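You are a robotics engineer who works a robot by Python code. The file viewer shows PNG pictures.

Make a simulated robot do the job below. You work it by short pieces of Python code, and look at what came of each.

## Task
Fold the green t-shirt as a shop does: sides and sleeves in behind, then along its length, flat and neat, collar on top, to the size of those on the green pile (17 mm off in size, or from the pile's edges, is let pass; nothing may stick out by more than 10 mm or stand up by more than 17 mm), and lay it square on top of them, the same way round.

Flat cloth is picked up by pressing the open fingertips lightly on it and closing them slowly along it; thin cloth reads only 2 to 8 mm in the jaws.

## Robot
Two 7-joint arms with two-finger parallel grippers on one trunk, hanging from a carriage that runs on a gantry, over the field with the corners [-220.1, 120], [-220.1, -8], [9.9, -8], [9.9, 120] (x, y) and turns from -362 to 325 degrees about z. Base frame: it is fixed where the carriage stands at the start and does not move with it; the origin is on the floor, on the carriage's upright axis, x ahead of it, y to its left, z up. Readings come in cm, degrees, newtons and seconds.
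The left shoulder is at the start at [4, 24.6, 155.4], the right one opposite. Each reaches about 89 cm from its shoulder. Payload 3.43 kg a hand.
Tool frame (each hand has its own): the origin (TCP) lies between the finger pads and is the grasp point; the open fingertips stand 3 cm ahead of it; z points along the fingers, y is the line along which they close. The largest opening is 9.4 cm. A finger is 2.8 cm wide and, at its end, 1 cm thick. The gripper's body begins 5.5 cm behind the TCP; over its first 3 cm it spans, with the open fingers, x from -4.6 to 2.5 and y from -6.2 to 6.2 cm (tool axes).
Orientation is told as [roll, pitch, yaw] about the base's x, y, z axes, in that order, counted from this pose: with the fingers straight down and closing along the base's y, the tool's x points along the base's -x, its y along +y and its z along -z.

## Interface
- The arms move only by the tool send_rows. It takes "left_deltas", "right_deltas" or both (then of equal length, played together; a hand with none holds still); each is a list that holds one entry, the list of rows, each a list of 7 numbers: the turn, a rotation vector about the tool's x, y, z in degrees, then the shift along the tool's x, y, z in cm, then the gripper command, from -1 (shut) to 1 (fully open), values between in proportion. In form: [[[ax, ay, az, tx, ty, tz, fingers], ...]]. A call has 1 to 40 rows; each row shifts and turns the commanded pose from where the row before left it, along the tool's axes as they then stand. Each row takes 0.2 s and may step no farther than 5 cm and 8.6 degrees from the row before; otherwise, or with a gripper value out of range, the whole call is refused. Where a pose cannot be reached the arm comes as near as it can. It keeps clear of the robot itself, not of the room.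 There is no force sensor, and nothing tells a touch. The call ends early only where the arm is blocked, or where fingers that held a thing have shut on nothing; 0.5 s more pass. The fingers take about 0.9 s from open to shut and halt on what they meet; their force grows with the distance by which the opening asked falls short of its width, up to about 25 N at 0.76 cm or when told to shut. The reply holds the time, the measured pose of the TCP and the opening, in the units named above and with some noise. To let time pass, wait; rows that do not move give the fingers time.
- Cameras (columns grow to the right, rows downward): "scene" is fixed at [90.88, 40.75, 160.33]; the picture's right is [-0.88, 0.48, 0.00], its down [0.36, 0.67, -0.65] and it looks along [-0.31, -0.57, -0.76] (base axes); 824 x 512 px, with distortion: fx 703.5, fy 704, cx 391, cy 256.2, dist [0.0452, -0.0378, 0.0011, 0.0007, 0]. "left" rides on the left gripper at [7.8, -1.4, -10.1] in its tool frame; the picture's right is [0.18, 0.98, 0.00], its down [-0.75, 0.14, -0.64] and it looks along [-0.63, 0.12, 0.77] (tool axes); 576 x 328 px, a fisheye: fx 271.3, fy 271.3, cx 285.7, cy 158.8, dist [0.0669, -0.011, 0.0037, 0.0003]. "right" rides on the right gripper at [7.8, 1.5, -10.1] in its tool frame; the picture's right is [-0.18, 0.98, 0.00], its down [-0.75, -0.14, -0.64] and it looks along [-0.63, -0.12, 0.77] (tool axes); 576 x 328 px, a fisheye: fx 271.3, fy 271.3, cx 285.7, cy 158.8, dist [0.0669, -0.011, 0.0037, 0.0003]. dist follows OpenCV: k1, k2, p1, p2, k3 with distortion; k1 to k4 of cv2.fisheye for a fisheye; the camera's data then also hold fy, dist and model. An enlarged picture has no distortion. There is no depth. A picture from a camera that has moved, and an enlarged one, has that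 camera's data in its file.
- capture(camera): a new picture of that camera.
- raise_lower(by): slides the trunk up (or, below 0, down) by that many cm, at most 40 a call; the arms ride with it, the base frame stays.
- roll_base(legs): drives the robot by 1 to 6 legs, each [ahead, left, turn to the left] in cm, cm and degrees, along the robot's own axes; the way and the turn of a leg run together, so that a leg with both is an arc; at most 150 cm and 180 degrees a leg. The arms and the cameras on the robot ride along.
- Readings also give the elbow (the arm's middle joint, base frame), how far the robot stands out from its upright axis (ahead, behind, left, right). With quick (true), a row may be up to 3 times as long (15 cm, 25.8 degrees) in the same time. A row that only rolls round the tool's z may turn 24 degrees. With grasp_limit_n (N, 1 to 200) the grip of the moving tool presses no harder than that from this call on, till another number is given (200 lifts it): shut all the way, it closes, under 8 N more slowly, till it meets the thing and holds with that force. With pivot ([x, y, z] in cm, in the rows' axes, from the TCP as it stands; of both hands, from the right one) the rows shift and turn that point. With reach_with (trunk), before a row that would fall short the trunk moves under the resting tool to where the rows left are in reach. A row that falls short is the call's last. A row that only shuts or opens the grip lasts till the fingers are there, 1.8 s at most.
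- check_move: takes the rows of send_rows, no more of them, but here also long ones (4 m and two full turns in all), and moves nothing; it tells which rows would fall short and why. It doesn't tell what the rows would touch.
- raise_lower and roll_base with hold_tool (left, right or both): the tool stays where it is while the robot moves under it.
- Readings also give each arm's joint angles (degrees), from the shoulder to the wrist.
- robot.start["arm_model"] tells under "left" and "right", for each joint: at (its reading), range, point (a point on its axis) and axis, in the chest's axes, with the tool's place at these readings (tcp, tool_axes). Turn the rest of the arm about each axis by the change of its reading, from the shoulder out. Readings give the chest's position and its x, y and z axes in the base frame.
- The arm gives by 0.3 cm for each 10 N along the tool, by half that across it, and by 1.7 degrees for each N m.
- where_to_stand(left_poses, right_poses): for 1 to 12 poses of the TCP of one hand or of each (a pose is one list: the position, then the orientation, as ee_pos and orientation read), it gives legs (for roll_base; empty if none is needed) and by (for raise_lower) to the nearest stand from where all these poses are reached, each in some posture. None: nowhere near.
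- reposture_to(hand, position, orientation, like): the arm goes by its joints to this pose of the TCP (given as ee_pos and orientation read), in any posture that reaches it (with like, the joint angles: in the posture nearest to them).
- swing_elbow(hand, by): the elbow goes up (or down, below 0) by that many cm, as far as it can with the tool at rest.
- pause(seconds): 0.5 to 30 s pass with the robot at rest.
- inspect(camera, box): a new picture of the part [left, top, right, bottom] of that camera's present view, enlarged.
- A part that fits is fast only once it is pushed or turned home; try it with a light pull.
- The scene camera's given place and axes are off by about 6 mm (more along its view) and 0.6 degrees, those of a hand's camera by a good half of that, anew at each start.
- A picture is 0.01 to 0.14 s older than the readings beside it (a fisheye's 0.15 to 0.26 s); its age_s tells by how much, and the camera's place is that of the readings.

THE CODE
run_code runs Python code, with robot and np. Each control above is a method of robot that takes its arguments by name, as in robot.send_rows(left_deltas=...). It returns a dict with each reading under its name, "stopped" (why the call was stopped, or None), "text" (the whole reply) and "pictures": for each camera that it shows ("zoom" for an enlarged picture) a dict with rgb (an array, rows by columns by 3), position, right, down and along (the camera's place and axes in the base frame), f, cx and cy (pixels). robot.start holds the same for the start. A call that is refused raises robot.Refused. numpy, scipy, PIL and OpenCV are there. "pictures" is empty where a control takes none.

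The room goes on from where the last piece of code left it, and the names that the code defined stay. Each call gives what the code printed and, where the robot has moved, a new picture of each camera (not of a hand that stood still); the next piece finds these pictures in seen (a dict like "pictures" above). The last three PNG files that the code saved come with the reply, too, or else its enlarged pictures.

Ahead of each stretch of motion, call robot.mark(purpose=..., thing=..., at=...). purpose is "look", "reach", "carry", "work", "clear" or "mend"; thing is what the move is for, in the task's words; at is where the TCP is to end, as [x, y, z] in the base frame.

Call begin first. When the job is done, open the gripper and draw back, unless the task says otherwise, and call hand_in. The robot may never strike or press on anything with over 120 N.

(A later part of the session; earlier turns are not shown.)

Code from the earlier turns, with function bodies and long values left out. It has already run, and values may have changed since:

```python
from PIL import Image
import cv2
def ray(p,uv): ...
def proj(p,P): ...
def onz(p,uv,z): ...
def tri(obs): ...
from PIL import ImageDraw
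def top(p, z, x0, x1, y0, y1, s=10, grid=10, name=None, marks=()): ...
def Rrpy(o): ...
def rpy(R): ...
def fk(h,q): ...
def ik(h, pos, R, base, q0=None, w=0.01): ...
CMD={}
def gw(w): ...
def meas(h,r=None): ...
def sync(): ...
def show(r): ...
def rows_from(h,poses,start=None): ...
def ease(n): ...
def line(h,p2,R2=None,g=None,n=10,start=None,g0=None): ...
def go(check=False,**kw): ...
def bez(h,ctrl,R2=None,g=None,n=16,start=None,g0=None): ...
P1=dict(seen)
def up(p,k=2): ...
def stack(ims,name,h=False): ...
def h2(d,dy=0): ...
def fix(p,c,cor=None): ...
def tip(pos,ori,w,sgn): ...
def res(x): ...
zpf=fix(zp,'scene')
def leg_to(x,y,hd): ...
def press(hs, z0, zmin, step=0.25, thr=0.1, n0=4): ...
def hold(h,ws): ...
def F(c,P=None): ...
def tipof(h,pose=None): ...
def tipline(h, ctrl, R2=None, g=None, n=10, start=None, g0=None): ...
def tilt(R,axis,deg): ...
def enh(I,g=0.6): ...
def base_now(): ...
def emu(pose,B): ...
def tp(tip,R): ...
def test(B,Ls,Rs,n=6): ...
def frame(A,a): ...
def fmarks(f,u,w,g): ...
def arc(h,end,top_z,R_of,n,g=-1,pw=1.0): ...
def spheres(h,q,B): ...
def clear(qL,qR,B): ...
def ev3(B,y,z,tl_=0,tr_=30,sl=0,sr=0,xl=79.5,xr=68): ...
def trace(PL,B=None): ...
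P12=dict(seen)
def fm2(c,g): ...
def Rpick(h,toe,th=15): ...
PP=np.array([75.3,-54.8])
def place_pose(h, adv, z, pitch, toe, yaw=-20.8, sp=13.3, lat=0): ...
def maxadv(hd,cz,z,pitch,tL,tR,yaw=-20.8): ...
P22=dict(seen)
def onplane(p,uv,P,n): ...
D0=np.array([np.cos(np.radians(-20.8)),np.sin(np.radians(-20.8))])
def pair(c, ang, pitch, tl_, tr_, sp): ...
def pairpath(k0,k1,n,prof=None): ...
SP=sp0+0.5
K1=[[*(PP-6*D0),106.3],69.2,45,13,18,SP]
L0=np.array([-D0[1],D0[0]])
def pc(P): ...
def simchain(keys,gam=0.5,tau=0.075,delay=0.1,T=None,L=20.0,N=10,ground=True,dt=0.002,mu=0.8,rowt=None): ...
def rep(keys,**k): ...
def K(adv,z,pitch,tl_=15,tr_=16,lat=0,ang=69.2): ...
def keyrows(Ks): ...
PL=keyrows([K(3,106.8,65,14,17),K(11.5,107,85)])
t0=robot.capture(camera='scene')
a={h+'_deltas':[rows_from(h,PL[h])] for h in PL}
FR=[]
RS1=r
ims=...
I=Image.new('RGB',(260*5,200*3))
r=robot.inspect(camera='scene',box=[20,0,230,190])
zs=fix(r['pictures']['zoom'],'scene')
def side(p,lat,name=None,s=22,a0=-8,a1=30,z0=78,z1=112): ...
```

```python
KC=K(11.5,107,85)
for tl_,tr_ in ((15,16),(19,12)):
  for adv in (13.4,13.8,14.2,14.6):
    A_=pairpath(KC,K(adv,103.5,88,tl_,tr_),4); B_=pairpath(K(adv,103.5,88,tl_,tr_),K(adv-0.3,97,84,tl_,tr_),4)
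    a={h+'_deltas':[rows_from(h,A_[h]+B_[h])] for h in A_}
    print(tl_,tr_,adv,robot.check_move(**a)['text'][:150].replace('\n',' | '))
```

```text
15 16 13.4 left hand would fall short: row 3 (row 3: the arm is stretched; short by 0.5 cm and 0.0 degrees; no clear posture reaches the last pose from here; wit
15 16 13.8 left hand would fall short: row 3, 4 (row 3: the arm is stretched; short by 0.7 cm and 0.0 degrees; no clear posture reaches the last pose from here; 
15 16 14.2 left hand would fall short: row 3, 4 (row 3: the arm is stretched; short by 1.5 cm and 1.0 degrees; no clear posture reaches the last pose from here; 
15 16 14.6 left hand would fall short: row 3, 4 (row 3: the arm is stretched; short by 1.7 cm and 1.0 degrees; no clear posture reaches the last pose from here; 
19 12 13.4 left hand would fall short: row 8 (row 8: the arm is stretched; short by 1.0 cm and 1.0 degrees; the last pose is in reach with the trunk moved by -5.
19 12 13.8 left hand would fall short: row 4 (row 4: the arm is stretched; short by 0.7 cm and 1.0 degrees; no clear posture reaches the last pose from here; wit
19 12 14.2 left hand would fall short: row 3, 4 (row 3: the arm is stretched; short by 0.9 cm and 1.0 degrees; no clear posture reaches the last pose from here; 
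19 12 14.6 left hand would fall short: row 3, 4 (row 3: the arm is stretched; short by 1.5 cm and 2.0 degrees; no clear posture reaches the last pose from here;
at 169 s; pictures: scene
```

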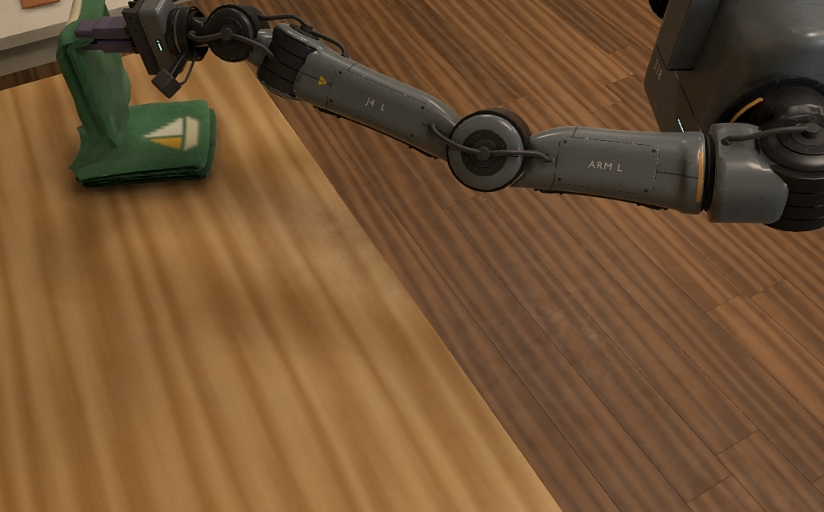

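```python
def dists(B,k):
    P=pair(*k); o=[]
    for h in ('left','right'):
        sg=1 if h=='left' else -1; t=np.radians(B[2]); Sh=np.array([B[0]+4*np.cos(t)-sg*24.62*np.sin(t),B[1]+4*np.sin(t)+sg*24.62*np.cos(t),B[3]])
        o.append(round(float(np.linalg.norm(P[h][0]-19*P[h][1][:,2]-Sh)),1))
    return o
b=(9.99,-7.65,-28.5,106.12); print(dists(b,KC))
for tl_,tr_ in ((15,16),(19,12),(22,8)):
    for hd in (-28.5,-30,-31.5):
        B=(9.95,-7.9,hd,101)
        print(tl_,tr_,hd,dists(B,K(14.2,103,88,tl_,tr_)),dists(B,K(14.2,97,86,tl_,tr_)),dists(B,K(14.2,94,84,tl_,tr_)))
```

```text
[69.1, 68.2]
15 16 -28.5 [71.2, 70.7] [71.3, 70.7] [71.4, 70.9]
15 16 -30 [70.6, 71.3] [70.6, 71.4] [70.8, 71.5]
15 16 -31.5 [70.0, 72.0] [70.0, 72.0] [70.2, 72.2]
19 12 -28.5 [71.0, 70.2] [71.0, 70.2] [71.2, 70.4]
19 12 -30 [70.3, 70.8] [70.4, 70.8] [70.6, 71.0]
19 12 -31.5 [69.7, 71.5] [69.7, 71.5] [69.9, 71.7]
22 8 -28.5 [70.9, 69.8] [70.9, 69.8] [71.1, 70.0]
22 8 -30 [70.2, 70.4] [70.3, 70.4] [70.5, 70.6]
22 8 -31.5 [69.6, 71.1] [69.6, 71.1] [69.8, 71.3]
at 169 s; pictures: none, as the robot has not moved
```

```python
def snap(name='a.png',lat=8.5):
    r=robot.inspect(camera='scene',box=[20,20,260,200]);zs=fix(r['pictures']['zoom'],'scene');enh(Image.fromarray(zs['rgb']),0.5).save(name)
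    r=robot.capture(camera='scene');side(fix(r['pictures']['scene'],'scene'),lat,'b.png',s=26,a0=-6,a1=28,z0=80,z1=106)
K2=K(13.3,107,88,20,13)
PL=pairpath(KC,K2,7)
robot.mark(purpose='carry',thing='green t-shirt',at=[float(v) for v in pair(*K(2.2,85.5,50))['right'][0]])
r=go(check=True,**PL)
if 'every' in r['text']:
    r=go(**PL)
    r=robot.raise_lower(by=-3.5); show(r); sync()
    print(pc(np.array([tipof('left'),tipof('right')])))
    snap()
```

```text
every row is in reach
t 171.1 stopped None chest [9.95, -7.67, 106.11] base [9.72, -7.72, -28.4]
  left [87.75, -51.49, 107.01] [88.0, -1.2, -130.9] w 0.78 q [85.7, -14.9, -35.3, 12.2, 3.3, -11.8, -55.2]
  right [82.47, -65.22, 107.08] [-88.0, 0.0, 82.4] w 0.72 q [94.9, 12.0, -105.7, 27.1, 2.1, 6.5, 15.1]
  err left [-0.03 -0.01 -0.09]
  err right [ 0.02 -0.02 -0.02]
t 172.4 stopped None chest [9.96, -7.7, 102.59] base [9.72, -7.72, -28.4]
  left [87.73, -51.52, 103.61] [88.0, -1.2, -130.9] w 0.78 q [84.9, -14.5, -34.0, 14.1, 3.5, -12.8, -56.7]
  right [82.48, -65.28, 103.69] [-88.0, 0.0, 82.4] w 0.72 q [95.3, 11.8, -107.6, 26.9, 2.8, 6.5, 17.0]
[[ 13.3   6.4 103.5]
 [ 13.4  -6.6 103.6]]
at 173 s; pictures: scene, right, left, a.png, b.png
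```

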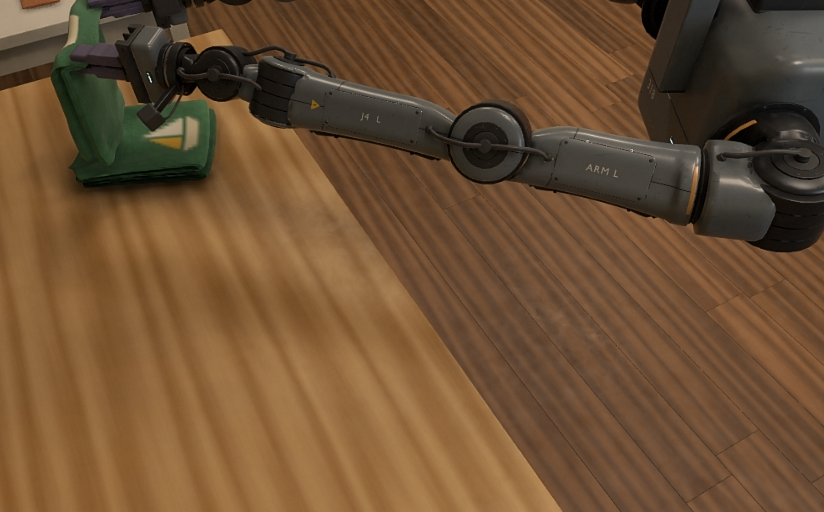

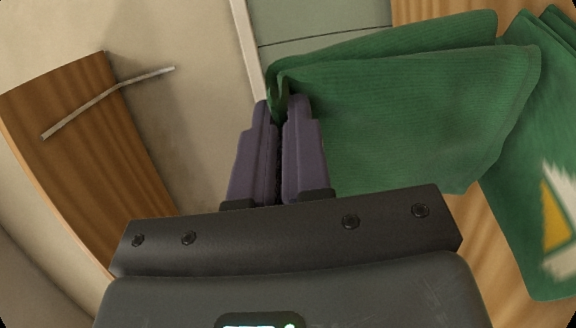

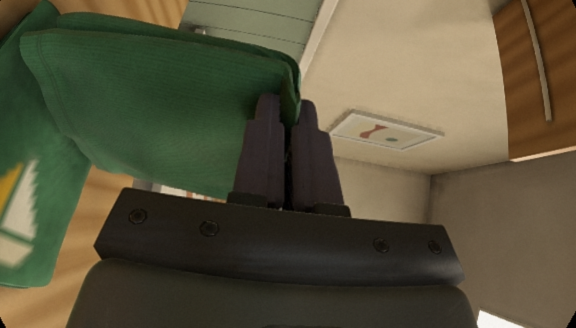

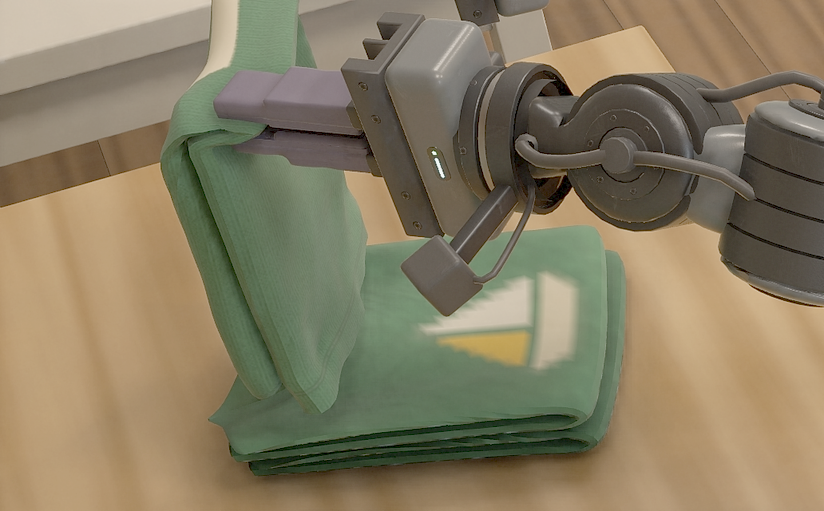

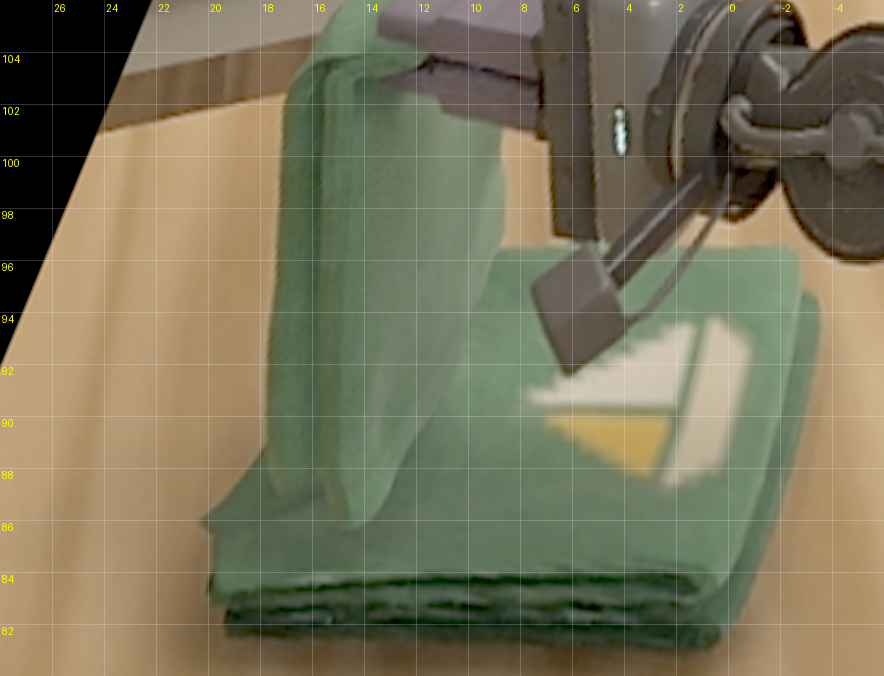

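```python
K3=K(13.0,102.3,88,20,13); K4=K(8.5,97.8,84,17,15)
A_=pairpath(K(13.3,103.5,88,20,13),K3,2,prof=[.4,1]); B_=pairpath(K3,K4,8,prof=np.r_[np.linspace(.15,.9,6),.97,1])
PL={h:A_[h]+B_[h] for h in A_}
r=go(check=True,**PL)
if 'every' in r['text']:
    r=go(**PL); snap()
```

```text
every row is in reach
t 175.8 stopped None chest [9.93, -7.68, 102.59] base [9.72, -7.72, -28.4]
  left [83.26, -49.88, 97.99] [84.6, -1.8, -127.8] w 0.78 q [65.8, -7.2, -38.3, 48.3, 11.0, -31.6, -60.7]
  right [77.89, -63.56, 98.05] [-84.3, -1.6, 83.7] w 0.72 q [95.8, 26.7, -107.8, 55.1, 2.6, -4.8, 15.1]
  err left [ 0.06  0.02 -0.11]
  err right [-0.07  0.05 -0.05]
at 176 s; pictures: scene, right, left, a.png, b.png
```

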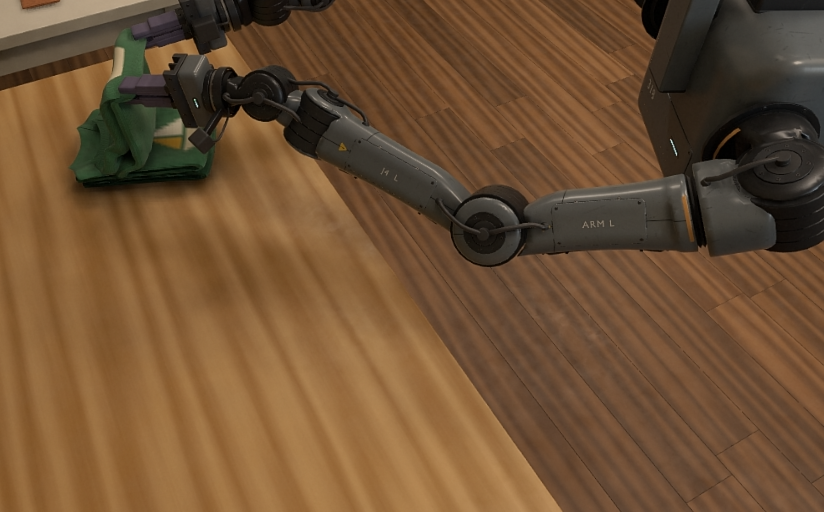

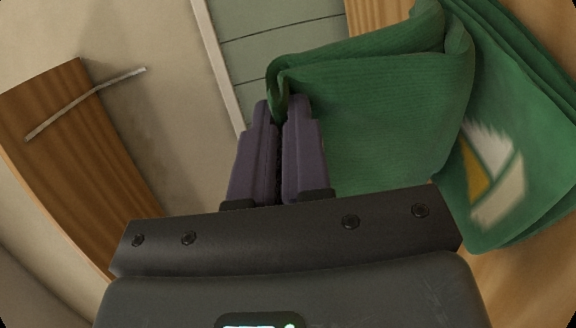

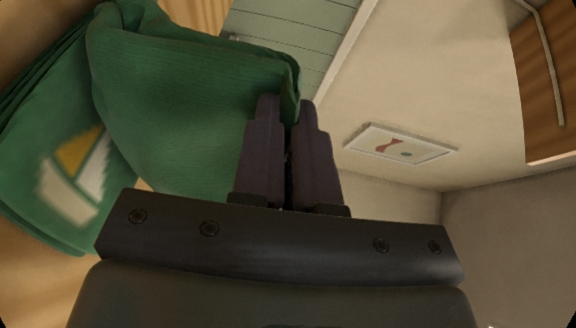

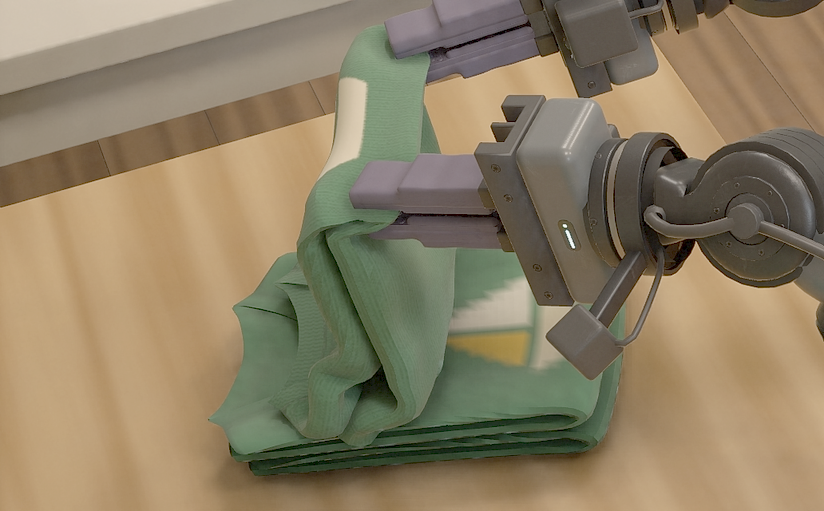

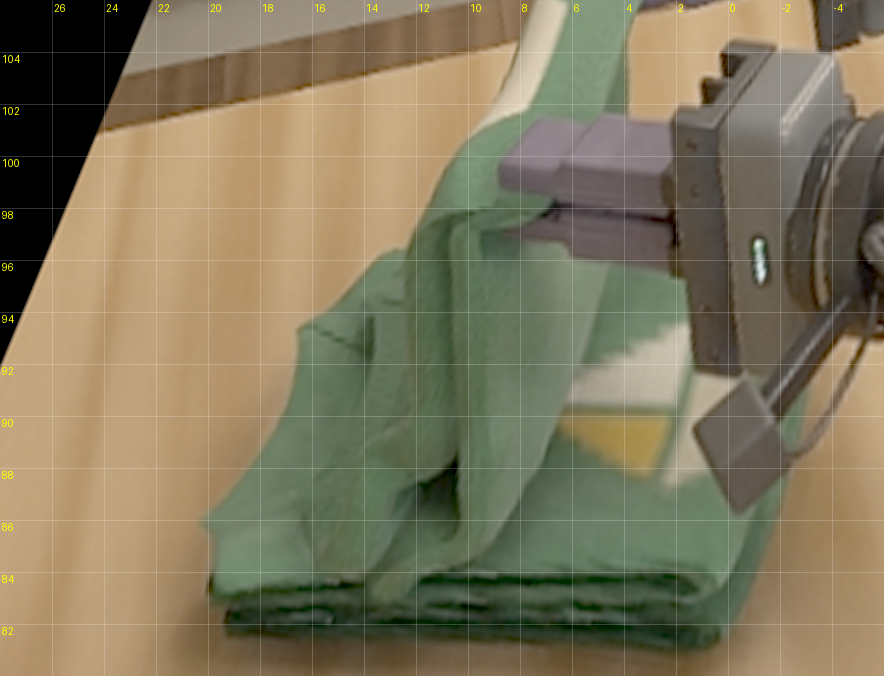

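```python
K5=K(13.2,97.6,86,21,12)
PL=pairpath(K4,K5,9)
r=go(check=True,**PL)
if 'every' in r['text']:
    r=go(**PL); snap()
```

```text
every row is in reach
t 178.2 stopped None chest [9.92, -7.67, 102.59] base [9.72, -7.72, -28.4]
  left [87.62, -51.38, 97.74] [86.2, -1.3, -131.4] w 0.78 q [79.8, -13.8, -35.4, 15.5, 4.3, -10.9, -56.6]
  right [82.34, -65.06, 97.67] [-86.2, -0.8, 81.1] w 0.72 q [90.6, 12.6, -105.9, 29.0, 4.2, 3.2, 14.7]
  err left [-0.1   0.02 -0.06]
  err right [-0.03  0.06 -0.13]
at 179 s; pictures: scene, right, left, a.png, b.png
```

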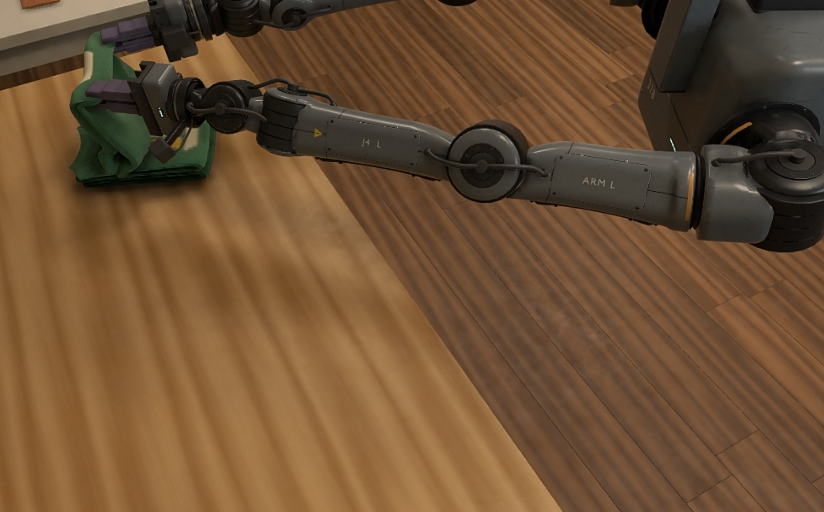

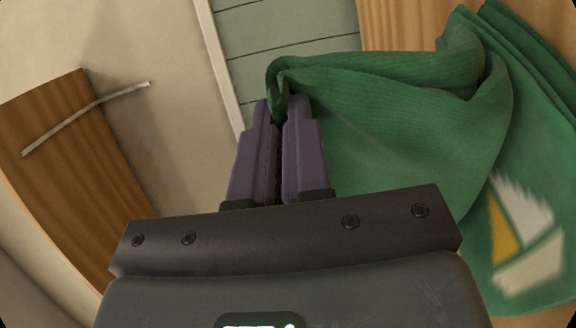

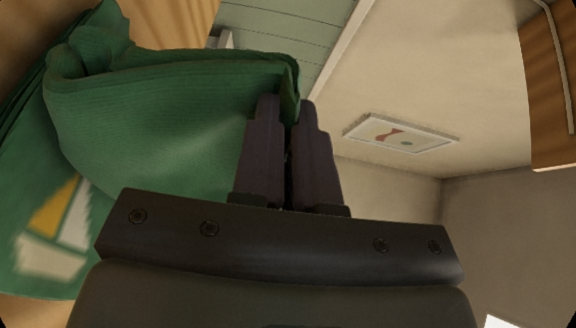

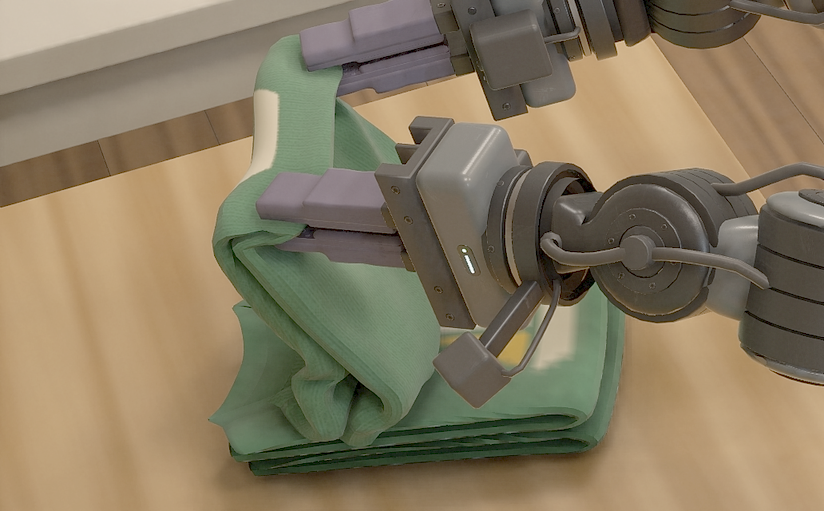

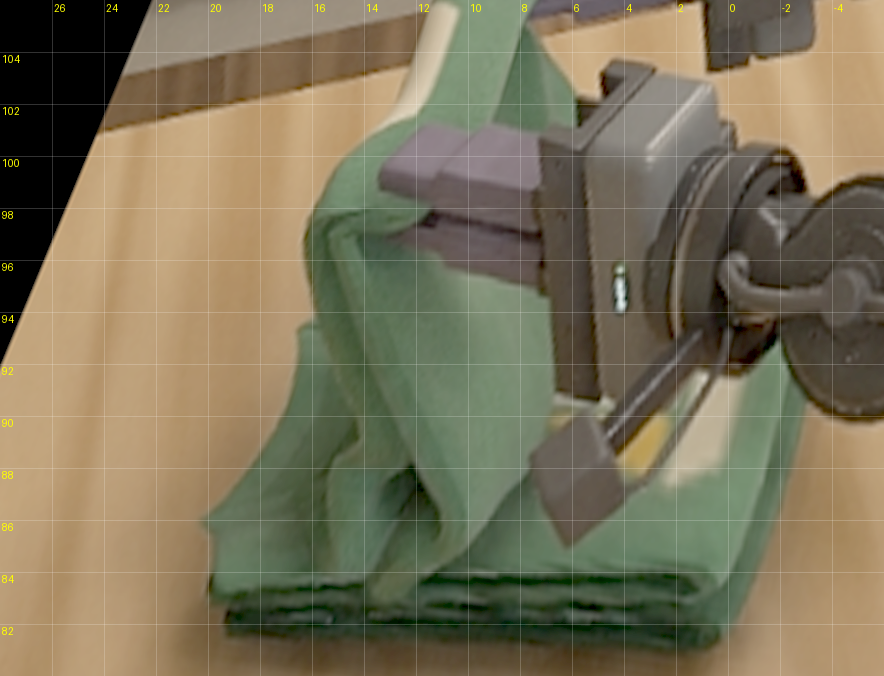

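```python
from scipy.optimize import differential_evolution
Bn=(9.93,-7.68,-28.5,102.6)
def wr(adv,z,pitch):
    # left shoulder-wrist distance and elbow angle, toes (19,13)
    p=np.radians(pitch); t=np.radians(19); f=np.array([np.cos(t)*np.sin(p),-np.sin(t),-np.cos(t)*np.cos(p)])
    W=np.array([adv,6.5,z])-22*f; d=np.linalg.norm(W-SHL); return d
t_=np.radians(Bn[2]); sh=np.array([Bn[0]+4*np.cos(t_)-24.62*np.sin(t_),Bn[1]+4*np.sin(t_)+24.62*np.cos(t_)])
SHL=np.array([(sh-PP)@D0,(sh-PP)@L0,Bn[3]])
def elb(d): return 8+2*np.degrees(np.arccos(np.minimum(d/70.5,1)))
print(wr(13.2,97.6,86),elb(wr(13.2,97.6,86)),elb(wr(8.5,97.8,84)))
def pend(keys,ga,gr,vmax,tau=0.075,dt=0.004,full=False):
    # keys: (M,rows,3) ; returns the hem tip's place when it lands
    keys=np.asarray(keys,float); M,n,_=keys.shape
    p=np.radians(keys[...,2]); t=np.radians(19)
    W=np.stack([keys[...,0]-22*np.cos(t)*np.sin(p),6.5+22*np.sin(t)+0*p,keys[...,1]+22*np.cos(t)*np.cos(p)],-1)-SHL
    d=np.linalg.norm(W,axis=-1); q4=elb(d); el=np.degrees(np.arcsin(W[...,2]/d)); q6=el+q4/2+(90-keys[...,2])
    rt=np.maximum(0.2,np.maximum(abs(np.diff(q4,axis=1)),abs(np.diff(q6,axis=1)))/vmax); tk=np.c_[np.zeros(M),np.cumsum(rt,1)]
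    ts=np.arange(0,tk.max()+0.6,dt); piv=np.stack([keys[...,0]+1.3*np.sin(p),keys[...,1]-1.2-1.5*np.cos(p)],-1)
    U=np.array([[np.interp(ts,tk[m],piv[m,:,j]) for j in (0,1)] for m in range(M)])
    a=U[...,0].copy();b=a.copy();th=np.zeros(M);om=np.zeros(M);land=np.full(M,np.nan);Le=10.3;Lt=16.6;tr=[];vl=np.zeros(M)
    for i in range(len(ts)):
        da=(U[...,i]-a)/tau;db=(a-b)/tau;acc=(da-db)/tau;a=a+da*dt;b=b+db*dt
        om+=dt*(-((981+acc[:,1]+ga*db[:,1])*np.sin(th)+(acc[:,0]+ga*db[:,0])*np.cos(th))/Le-(ga+gr)*om);th+=dt*om
        x=b[:,0]+Lt*np.sin(th);z=b[:,1]-Lt*np.cos(th);hit=np.isnan(land)&(z<84.0)&(x>-1);land[hit]=x[hit];vl[hit]=(db[:,0]+Lt*np.cos(th)*om)[hit]
        if full: tr.append((ts[i],b[0,0],b[0,1],x[0],z[0]))
    land[np.isnan(land)]=0
    return (np.array(tr),land,vl,rt) if full else (land,d,vl)
HY=[(6,0,400),(0,6,400),(3,0,400),(6,0,170),(0,6,170),(3,0,170)]
for hy in HY+[(1,0,80)]:
    tr,_,_,rt=pend([[(-6,106.3,45),(3,106.8,65),(11.5,107,85),(11.5,107,85),(11.5,107,85)]],*hy,full=True)
    print(hy,rt.round(2),'over',(tr[:,3].max()-12.8).round(1),'at',tr[tr[:,3].argmax(),0].round(2),[(np.interp(t-.1,tr[:,0],tr[:,3])-12.8).round(1) for t in (1.2,1.35,1.5)])
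def cost(X):
    X=X.T; keys=X.reshape(len(X),-1,3); L=[]
    for hy in HY:
        land,d,vl=pend(keys,*hy); L.append(np.minimum(land,24)-0.02*np.maximum(vl-40,0))
    L=np.array(L); p=np.radians(keys[...,2])
    T=np.stack([keys[...,0]-2.85*np.sin(p),keys[...,1]+2.85*np.cos(p)],-1); st=np.linalg.norm(np.diff(T,axis=1),axis=-1)
    pen=np.maximum(d-70.1,0).sum(1)*5+np.maximum(st-14.3,0).sum(1)*3+np.maximum(abs(np.diff(keys[...,2],axis=1))-24.5,0).sum(1)
    return -(0.5*L.mean(0)+0.5*L.min(0))+pen
bn=[(-20,5),(103,118),(30,90)]+[(-10,12),(103,118),(40,90)]+[(5,14),(100,122),(60,100)]+[(5,14),(93,122),(70,100)]+[(5,14),(92.5,105),(70,88)]
so=differential_evolution(cost,bn,vectorized=True,updating='deferred',popsize=12,maxiter=60,seed=1,polish=False)
KK=so.x.reshape(-1,3); print(KK.round(1),so.fun)
for hy in HY:
    tr,land,vl,rt=pend([KK],*hy,full=True); print(hy,rt.round(2),'max',tr[:,3].max().round(1),'land',land.round(1),vl.round(0))
```

```text
70.3449133695852 15.602210546127374 48.32636084783733
(6, 0, 400) [[0.2 0.2 0.2 0.2]] over 2.8 at 0.74 [np.float64(-1.0), np.float64(-0.1), np.float64(0.4)]
(0, 6, 400) [[0.2 0.2 0.2 0.2]] over 3.8 at 0.66 [np.float64(-0.9), np.float64(0.3), np.float64(0.4)]
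(3, 0, 400) [[0.2 0.2 0.2 0.2]] over 5.0 at 0.68 [np.float64(-2.1), np.float64(1.3), np.float64(1.6)]
(6, 0, 170) [[0.2  0.23 0.2  0.2 ]] over 2.4 at 0.75 [np.float64(-0.9), np.float64(-0.2), np.float64(0.3)]
(0, 6, 170) [[0.2  0.23 0.2  0.2 ]] over 3.3 at 0.68 [np.float64(-0.9), np.float64(0.1), np.float64(0.4)]
(3, 0, 170) [[0.2  0.23 0.2  0.2 ]] over 4.3 at 0.7 [np.float64(-2.0), np.float64(1.0), np.float64(1.4)]
(1, 0, 80) [[0.38 0.49 0.2  0.2 ]] over 3.1 at 1.22 [np.float64(1.0), np.float64(3.0), np.float64(-0.3)]
[[  2.8 103.8  53.5]
 [ -1.4 105.1  70.1]
 [ 11.6 100.5  81.1]
 [ 12.9 107.7  92.6]
 [ 10.6  92.7  74. ]] -19.940989167105265
(6, 0, 400) [[0.2 0.2 0.2 0.2]] max 19.6 land [19.4] [13.]
(0, 6, 400) [[0.2 0.2 0.2 0.2]] max 20.3 land [20.] [-18.]
(3, 0, 400) [[0.2 0.2 0.2 0.2]] max 23.9 land [23.2] [-31.]
(6, 0, 170) [[0.2  0.25 0.2  0.2 ]] max 19.5 land [19.4] [9.]
(0, 6, 170) [[0.2  0.25 0.2  0.2 ]] max 19.9 land [19.5] [-17.]
(3, 0, 170) [[0.2  0.25 0.2  0.2 ]] max 23.5 land [22.8] [-32.]
at 179 s; pictures: none, as the robot has not moved
```

```python
import time
def pend2(keys,ga,gr,vmax,tau,dt=0.008):
    keys=np.asarray(keys,float); M,n,_=keys.shape
    p=np.radians(keys[...,2]); t=np.radians(19)
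    W=np.stack([keys[...,0]-22*np.cos(t)*np.sin(p),6.5+22*np.sin(t)+0*p,keys[...,1]+22*np.cos(t)*np.cos(p)],-1)-SHL
    d=np.linalg.norm(W,axis=-1); q4=elb(d); el=np.degrees(np.arcsin(W[...,2]/d)); q6=el+q4/2+(90-keys[...,2]); q1=el-q4/2
    rt=np.maximum(0.2,np.max([abs(np.diff(q,axis=1)) for q in (q4,q6,q1)],0)/vmax); tk=np.c_[np.zeros(M),np.cumsum(rt,1)]
    ts=np.arange(0,tk.max()+0.4,dt); piv=np.stack([keys[...,0]+1.3*np.sin(p),keys[...,1]-1.2-1.5*np.cos(p)],-1)
    w=np.clip((ts[None,None,:]-tk[:,:-1,None])/rt[:,:,None],0,1); U=piv[:,0,:,None]+np.einsum('mrj,mrt->mjt',np.diff(piv,axis=1),w)
    a=U[...,0].copy();b=a.copy();th=np.zeros(M);om=np.zeros(M);land=np.full(M,np.nan);Le=10.3;Lt=16.6;vl=np.zeros(M);low=np.full(M,99.);gm=np.full(M,981.)
    for i in range(len(ts)):
        da=(U[...,i]-a)/tau;a=a+da*dt;db=(a-b)/tau;b=b+db*dt;acc=((U[...,i]-a)/tau-db)/tau
        om+=dt*(-((981+acc[:,1]+ga*db[:,1])*np.sin(th)+(acc[:,0]+ga*db[:,0])*np.cos(th))/Le-(ga+gr)*om);th+=dt*om
        x=b[:,0]+Lt*np.sin(th);z=b[:,1]-Lt*np.cos(th);hit=np.isnan(land)&(z<84.2)&(x>-1);land[hit]=x[hit];vl[hit]=(db[:,0]+Lt*np.cos(th)*om)[hit]
        m=np.isnan(land)&(x>-2)&(x<15); low[m]=np.minimum(low[m],z[m]); gm=np.minimum(gm,981+acc[:,1])
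    land[np.isnan(land)]=0
    return land,d,vl,low,q6,gm
HY=[(6,0,400,.075),(0,6,400,.075),(3,0,400,.075),(6,0,150,.075),(0,6,150,.055),(4,0,150,.1),(2,0,110,.075)]
def cost(X):
    X=X.T; keys=X.reshape(len(X),-1,3); L=[]
    for hy in HY:
        land,d,vl,low,q6,gm=pend2(keys,*hy); L.append(np.minimum(land,24)-0.02*np.maximum(vl-40,0)-1.5*np.maximum(86.3-low,0))
    L=np.array(L); p=np.radians(keys[...,2])
    T=np.stack([keys[...,0]-2.85*np.sin(p),keys[...,1]+2.85*np.cos(p)],-1); st=np.linalg.norm(np.diff(T,axis=1),axis=-1)
    pen=np.maximum(d-70.1,0).sum(1)*5+np.maximum(st-14.3,0).sum(1)*3+np.maximum(abs(np.diff(keys[...,2],axis=1))-24.5,0).sum(1)+np.maximum(q6-100,0).sum(1)*.3
    return -(0.5*L.mean(0)+0.5*L.min(0))+pen
RES={}
for nm,bn in (('five',[(-14,12),(104,118),(45,90)]+[(-10,8),(102,118),(45,90)]+[(5,14),(100,122),(60,100)]+[(5,14),(98,122),(70,100)]+[(5,14),(92.5,108),(70,90)]),
              ('six',[(0,13),(104,118),(60,90)]+[(-10,10),(104,118),(45,90)]+[(-10,8),(102,118),(45,90)]+[(5,14),(100,122),(60,100)]+[(5,14),(98,122),(70,100)]+[(5,14),(92.5,108),(70,90)])):
    t0=time.time(); so=differential_evolution(cost,bn,vectorized=True,updating='deferred',popsize=8,maxiter=160,seed=2,polish=False,recombination=.9,mutation=(.4,.8),tol=1e-4)
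    KK=so.x.reshape(-1,3); RES[nm]=KK; print(nm,KK.round(1).tolist(),round(so.fun,2),round(time.time()-t0))
    for hy in HY:
        o=pend2([KK],*hy); print('  ',hy,'land',o[0].round(1),'v',o[2].round(0),'low',o[3].round(1),'g',o[5].round(0))
```

```text
five [[7.2, 106.0, 78.2], [-3.1, 105.6, 68.9], [11.1, 103.6, 82.6], [12.8, 109.3, 96.3], [12.6, 94.2, 80.3]] -18.6 6
   (6, 0, 400, 0.075) land [18.] v [10.] low [86.9] g [577.]
   (0, 6, 400, 0.075) land [19.4] v [-22.] low [87.2] g [577.]
   (3, 0, 400, 0.075) land [22.3] v [-25.] low [87.1] g [577.]
   (6, 0, 150, 0.075) land [18.3] v [0.] low [87.] g [575.]
   (0, 6, 150, 0.055) land [18.8] v [-35.] low [86.3] g [433.]
   (4, 0, 150, 0.1) land [18.8] v [-11.] low [87.1] g [681.]
   (2, 0, 110, 0.075) land [18.6] v [-44.] low [86.3] g [573.]
six [[5.9, 104.5, 76.9], [-5.4, 107.7, 70.4], [8.0, 102.7, 78.3], [12.8, 108.4, 92.4], [12.8, 98.0, 80.5], [11.2, 92.5, 70.0]] -18.02 8
   (6, 0, 400, 0.075) land [17.4] v [9.] low [86.3] g [680.]
   (0, 6, 400, 0.075) land [18.8] v [-27.] low [86.3] g [680.]
   (3, 0, 400, 0.075) land [21.4] v [-30.] low [86.3] g [680.]
   (6, 0, 150, 0.075) land [17.4] v [8.] low [86.3] g [679.]
   (0, 6, 150, 0.055) land [19.5] v [-41.] low [86.3] g [554.]
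   (4, 0, 150, 0.1) land [18.4] v [-3.] low [86.3] g [768.]
   (2, 0, 110, 0.075) land [17.5] v [-57.] low [86.3] g [682.]
at 179 s; pictures: none, as the robot has not moved
```

```python
import re,inspect as _i
def setB(B):
    global SHL
    t_=np.radians(B[2]); sh=np.array([B[0]+4*np.cos(t_)-24.62*np.sin(t_),B[1]+4*np.sin(t_)+24.62*np.cos(t_)])
    SHL=np.array([(sh-PP)@D0,(sh-PP)@L0,B[3]])
bn=[(-14,13),(104,122),(45,90)]+[(-10,8),(102,122),(45,90)]+[(5,15),(100,122),(60,100)]+[(5,15),(98,125),(70,105)]+[(5,15),(92.5,110),(70,90)]+[(8,15),(92.5,96),(70,85)]
for cz in (105,110):
  setB((9.93,-7.95,-29.8,cz))
  for seed in (1,2):
    so=differential_evolution(cost,bn,vectorized=True,updating='deferred',popsize=10,maxiter=420,seed=seed,polish=False,recombination=.95,mutation=(.4,.8),tol=1e-5)
    KK=so.x.reshape(-1,3); RES[cz,seed]=KK; print(cz,KK.round(1).tolist(),round(so.fun,2),[float(pend2([KK],*hy)[0].round(1)[0]) for hy in HY])
```

```text
105 [[9.9, 108.6, 85.1], [-1.8, 102.7, 69.1], [5.0, 115.6, 79.0], [12.9, 103.8, 81.5], [13.9, 103.6, 89.2], [12.4, 92.5, 70.0]] -19.19 [18.9, 18.8, 22.6, 18.8, 18.9, 19.8, 18.8]
105 [[9.0, 105.1, 76.8], [-3.1, 104.1, 64.9], [5.0, 115.6, 78.8], [12.9, 103.8, 81.5], [13.9, 103.6, 89.2], [13.0, 92.5, 79.5]] -19.26 [19.1, 18.9, 22.7, 19.0, 18.9, 20.0, 18.9]
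110 [[7.7, 108.1, 74.3], [-3.4, 104.3, 61.7], [11.2, 104.0, 77.0], [13.9, 110.0, 90.9], [12.5, 95.1, 76.3], [9.3, 92.5, 73.0]] -19.58 [19.1, 20.1, 23.1, 19.3, 19.7, 19.8, 19.4]
110 [[9.9, 109.4, 77.1], [-1.1, 102.6, 61.1], [5.0, 116.3, 75.7], [12.6, 104.3, 78.8], [13.7, 103.6, 85.5], [11.7, 92.5, 70.0]] -18.83 [18.5, 18.5, 22.1, 18.5, 18.7, 19.4, 18.5]
at 179 s; pictures: none, as the robot has not moved
```

```python
robot.mark(purpose='mend',thing='green t-shirt',at=[float(v) for v in pair(*K(7.7,108.1,74,19,12))['right'][0]])
r=robot.raise_lower(by=7.5); show(r); sync()
PL=pairpath(K(13.2,105.1,86,21,12),K(7.7,108.1,74.3,19,12),7)
r=go(check=True,**PL)
if 'every' in r['text']:
    r=go(**PL)
    r=robot.roll_base(legs=[leg_to(10.3,-8.3,-29.6)],hold_tool='both'); show(r); sync()
    print(pc(np.array([tipof('left'),tipof('right')])), r['chest axes'])
    snap()
```

```text
t 180.2 stopped None chest [9.9, -7.65, 110.13] base [9.72, -7.72, -28.4]
  left [87.63, -51.33, 105.06] [86.1, -1.4, -131.4] w 0.78 q [80.1, -13.6, -38.2, 14.9, 4.1, -10.8, -53.6]
  right [82.28, -65.04, 105.07] [-86.1, -0.9, 81.1] w 0.72 q [91.0, 12.5, -108.2, 29.2, 4.9, 3.0, 16.9]
every row is in reach
t 182.7 stopped None chest [9.93, -7.67, 110.09] base [9.72, -7.72, -28.4]
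  left [82.71, -49.49, 108.93] [75.5, -4.9, -129.4] w 0.78 q [70.2, -7.1, -32.0, 50.1, -1.9, -43.4, -55.4]
  right [77.42, -63.21, 109.04] [-74.9, -3.5, 80.7] w 0.72 q [103.1, 25.4, -107.0, 55.2, -14.4, -3.5, 21.4]
  err left [0.11 0.08 0.06]
  err right [ 0.1  -0.01  0.15]
t 184.0 stopped None chest [9.95, -7.65, 110.09] base [9.56, -7.82, -29.8]
  left [82.74, -49.54, 108.94] [75.5, -4.9, -129.4] w 0.78 q [69.4, -5.4, -31.8, 52.3, -1.8, -44.6, -55.3]
  right [77.33, -63.21, 109.06] [-74.9, -3.5, 80.6] w 0.72 q [102.6, 23.2, -106.5, 53.3, -14.5, -2.8, 21.1]
[[  7.8   6.6 108.2]
 [  7.7  -6.5 108.3]] [[0.868, -0.4965, 0.0], [0.4965, 0.868, 0.0002], [-0.0001, -0.0002, 1.0]]
at 185 s; pictures: scene, right, left, a.png, b.png
```

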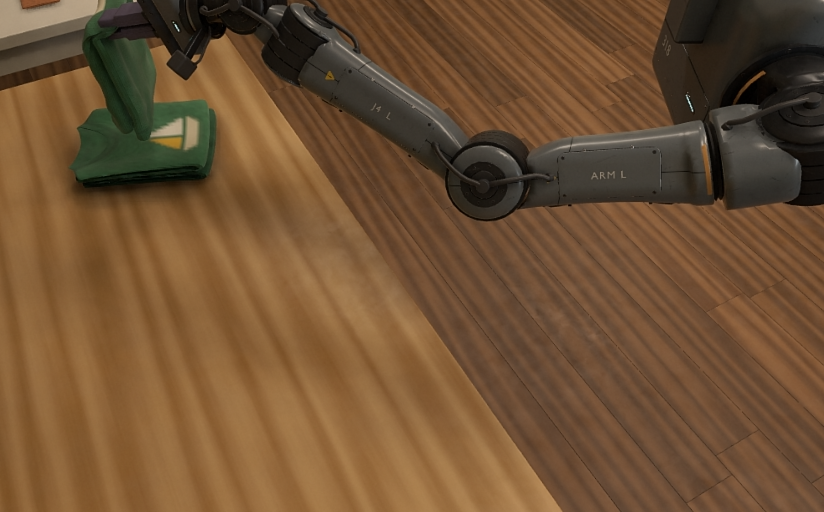

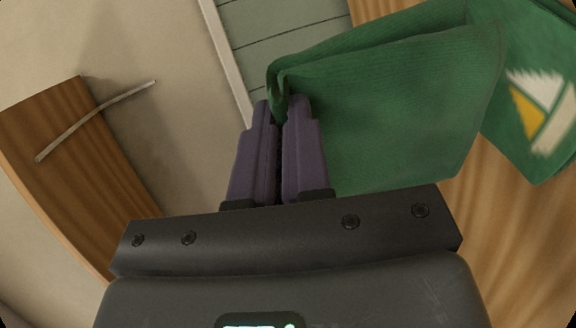

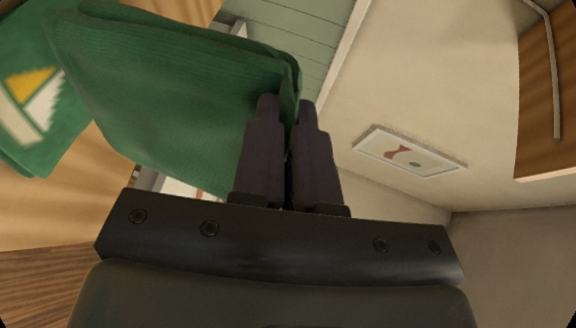

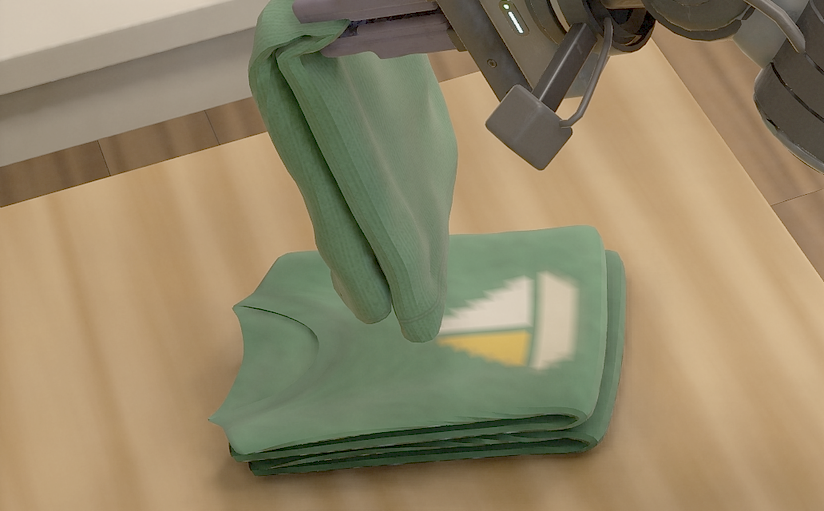

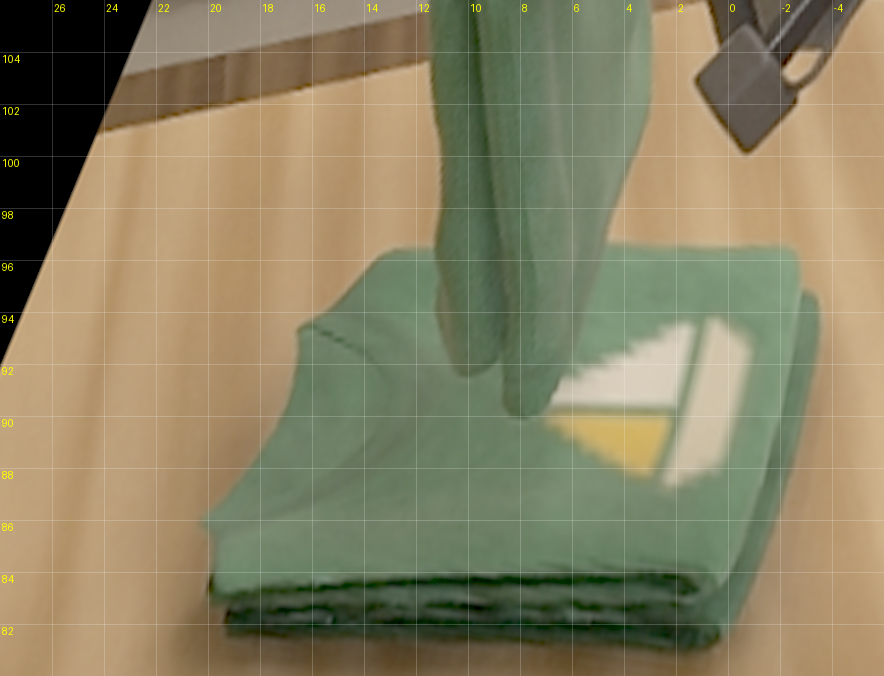

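```python
P24=dict(seen)
def ptop(p,z,s=20,a0=-4,a1=26,l0=-13,l1=13):
    H=int((a1-a0)*s);W=int((l1-l0)*s); Lt,A=np.meshgrid(l1-(np.arange(W)+.5)/s,a1-(np.arange(H)+.5)/s)
    P=np.c_[PP+A.ravel()[:,None]*D0+Lt.ravel()[:,None]*L0,np.full(A.size,z)]; uv=proj(p,P).astype(np.float32)
    I=enh(Image.fromarray(cv2.remap(np.ascontiguousarray(p['rgb']),uv[:,0].reshape(H,W),uv[:,1].reshape(H,W),cv2.INTER_CUBIC)),.55); d=ImageDraw.Draw(I,'RGBA')
    for a in range(int(np.ceil(a0/2)*2),a1,2): d.line([(0,(a1-a)*s),(W,(a1-a)*s)],fill=(255,255,255,50)); d.text((2,(a1-a)*s+1),str(a),fill='yellow')
    for l in range(int(np.ceil(l0/2)*2),l1,2): d.line([((l1-l)*s,0),((l1-l)*s,H)],fill=(255,255,255,50)); d.text(((l1-l)*s+2,2),str(l),fill='yellow')
    return I
stack([ptop(F('left'),83.5),ptop(F('right'),83.5),ptop(zpf,83.5)],'a.png',True)
stack([ptop(fix(P12['right'],'right'),83.5),ptop(fix(P1['right'],'right'),83.5),ptop(fix(P22['right'],'right'),83.5)],'b.png',True)
```

```text
at 185 s; pictures: a.png, b.png
```

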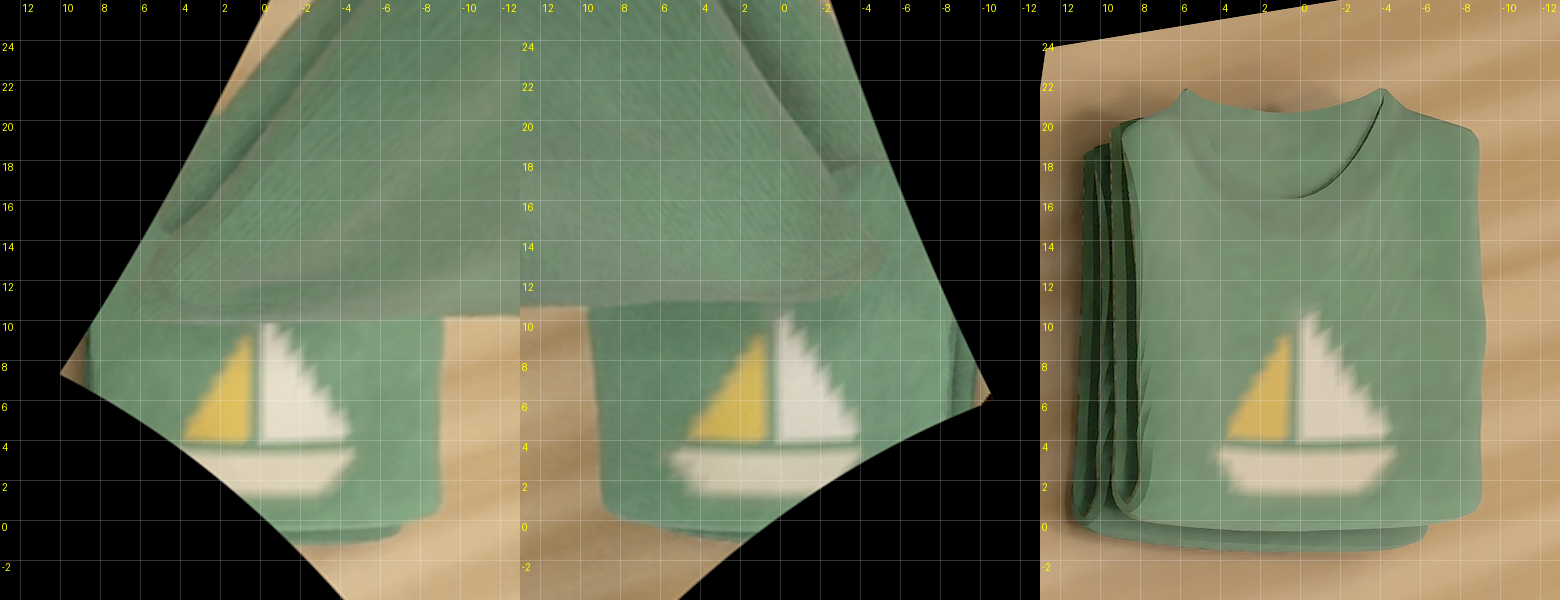

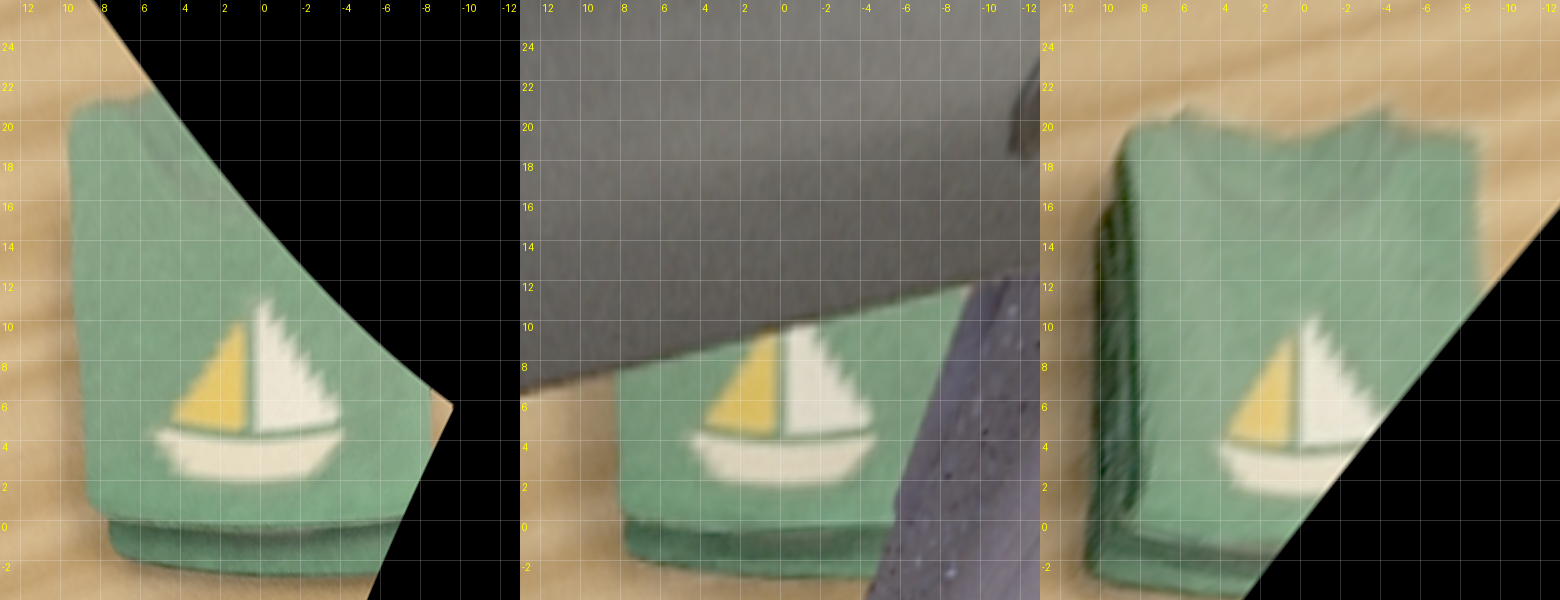

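```python
Bn=(9.95,-7.65,-29.8,110.09); setB(Bn)
FK=[K(-3.4,104.5,62,19,12,lat=.1),K(11.0,104.2,77,21,9,lat=.1),K(13.6,110,90,22,7,lat=.1),K(12.2,95.3,76,22,7,lat=.1),K(9.3,92.5,73,19,12,lat=.1)]
print([dists(Bn,k) for k in FK])
PL=keyrows(FK)
for h in PL: print(h,[(round(np.linalg.norm(x[:3]),1),round(np.linalg.norm(x[3:6]),1)) for x in np.array(rows_from(h,PL[h]))])
# check the same way in finer steps
ks=[K(7.7,108.1,74.3,19,12)]+FK; o={'left':[],'right':[]}
for a,b in zip(ks[:-1],ks[1:]):
    p=pairpath(a,b,5,prof=np.linspace(.2,1,5))
    for h in o: o[h]+=p[h]
r=go(check=True,**o); q=trace(o,Bn)
r=go(check=True,**PL)
print([float(pend2([[(7.7,108.1,74.3),(-3.4,104.5,62),(11,104.2,77),(13.6,110,90),(12.2,95.3,76),(9.3,92.5,73)]],*hy)[0].round(1)[0]) for hy in HY])
```

```text
[[57.4, 55.9], [68.0, 67.8], [69.9, 69.7], [69.8, 69.6], [67.9, 67.8]]
left [(np.float64(12.7), np.float64(11.4)), (np.float64(15.1), np.float64(14.2)), (np.float64(13.0), np.float64(5.8)), (np.float64(14.0), np.float64(14.1)), (np.float64(4.2), np.float64(3.9))]
right [(np.float64(12.5), np.float64(11.3)), (np.float64(15.3), np.float64(14.1)), (np.float64(13.2), np.float64(5.7)), (np.float64(14.0), np.float64(14.0)), (np.float64(5.8), np.float64(3.9))]
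every row is in reach
[(9.3, 0), (8.9, 0), (8.6, 0), (9.6, 0), (8.3, 0), (9.3, 0), (9.0, 0), (8.7, 0), (8.8, 0), (8.1, 0), (8.0, 0), (8.9, 0), (8.4, 0), (9.1, 0), (8.8, 0), (8.9, 0), (7.5, 0), (7.5, 0), (9.2, 0), (8.2, 0), (8.2, 0), (8.0, 0), (8.7, 0), (10.2, 0), (9.1, 0)]
{'left': array([ 61.,  -8., -33.,  40.,   5., -28., -59.]), 'right': array([  87.,   17., -108.,   41.,   -2.,   -1.,   17.])}
every row is in reach
[18.7, 19.4, 22.4, 18.9, 18.9, 19.3, 18.7]
at 185 s; pictures: scene
```

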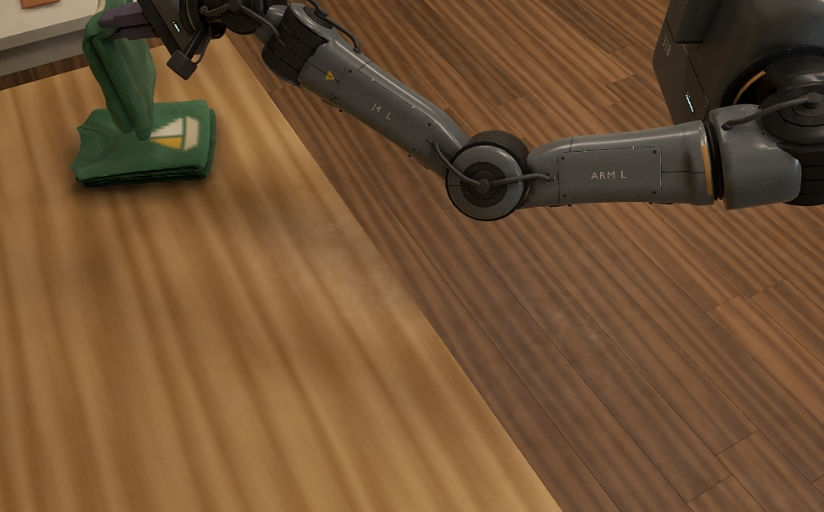

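```python
FK[0]=K(-3.8,104.5,62,19,12,lat=.1); FK[2]=K(13.7,110,90,22,7,lat=.1); FK[3]=K(12.4,95.2,77,22,7,lat=.1)
PL=keyrows(FK)
robot.mark(purpose='carry',thing='green t-shirt',at=[float(v) for v in PL['right'][-1][0]])
r=go(**PL,quick=True); snap()
```

```text
t 187.2 stopped None chest [9.9, -7.66, 110.07] base [9.56, -7.83, -29.8]
  left [83.99, -50.06, 93.28] [73.8, -5.5, -128.8] w 0.75 q [62.0, -6.8, -36.8, 40.2, 4.6, -28.8, -54.8]
  right [78.75, -63.61, 93.19] [-73.3, -3.4, 80.8] w 0.69 q [87.5, 17.2, -109.5, 41.4, -1.9, -0.7, 17.8]
  err left [-0.16 -0.01 -0.05]
  err right [-0.12  0.07 -0.17]
at 188 s; pictures: scene, right, left, a.png, b.png
```

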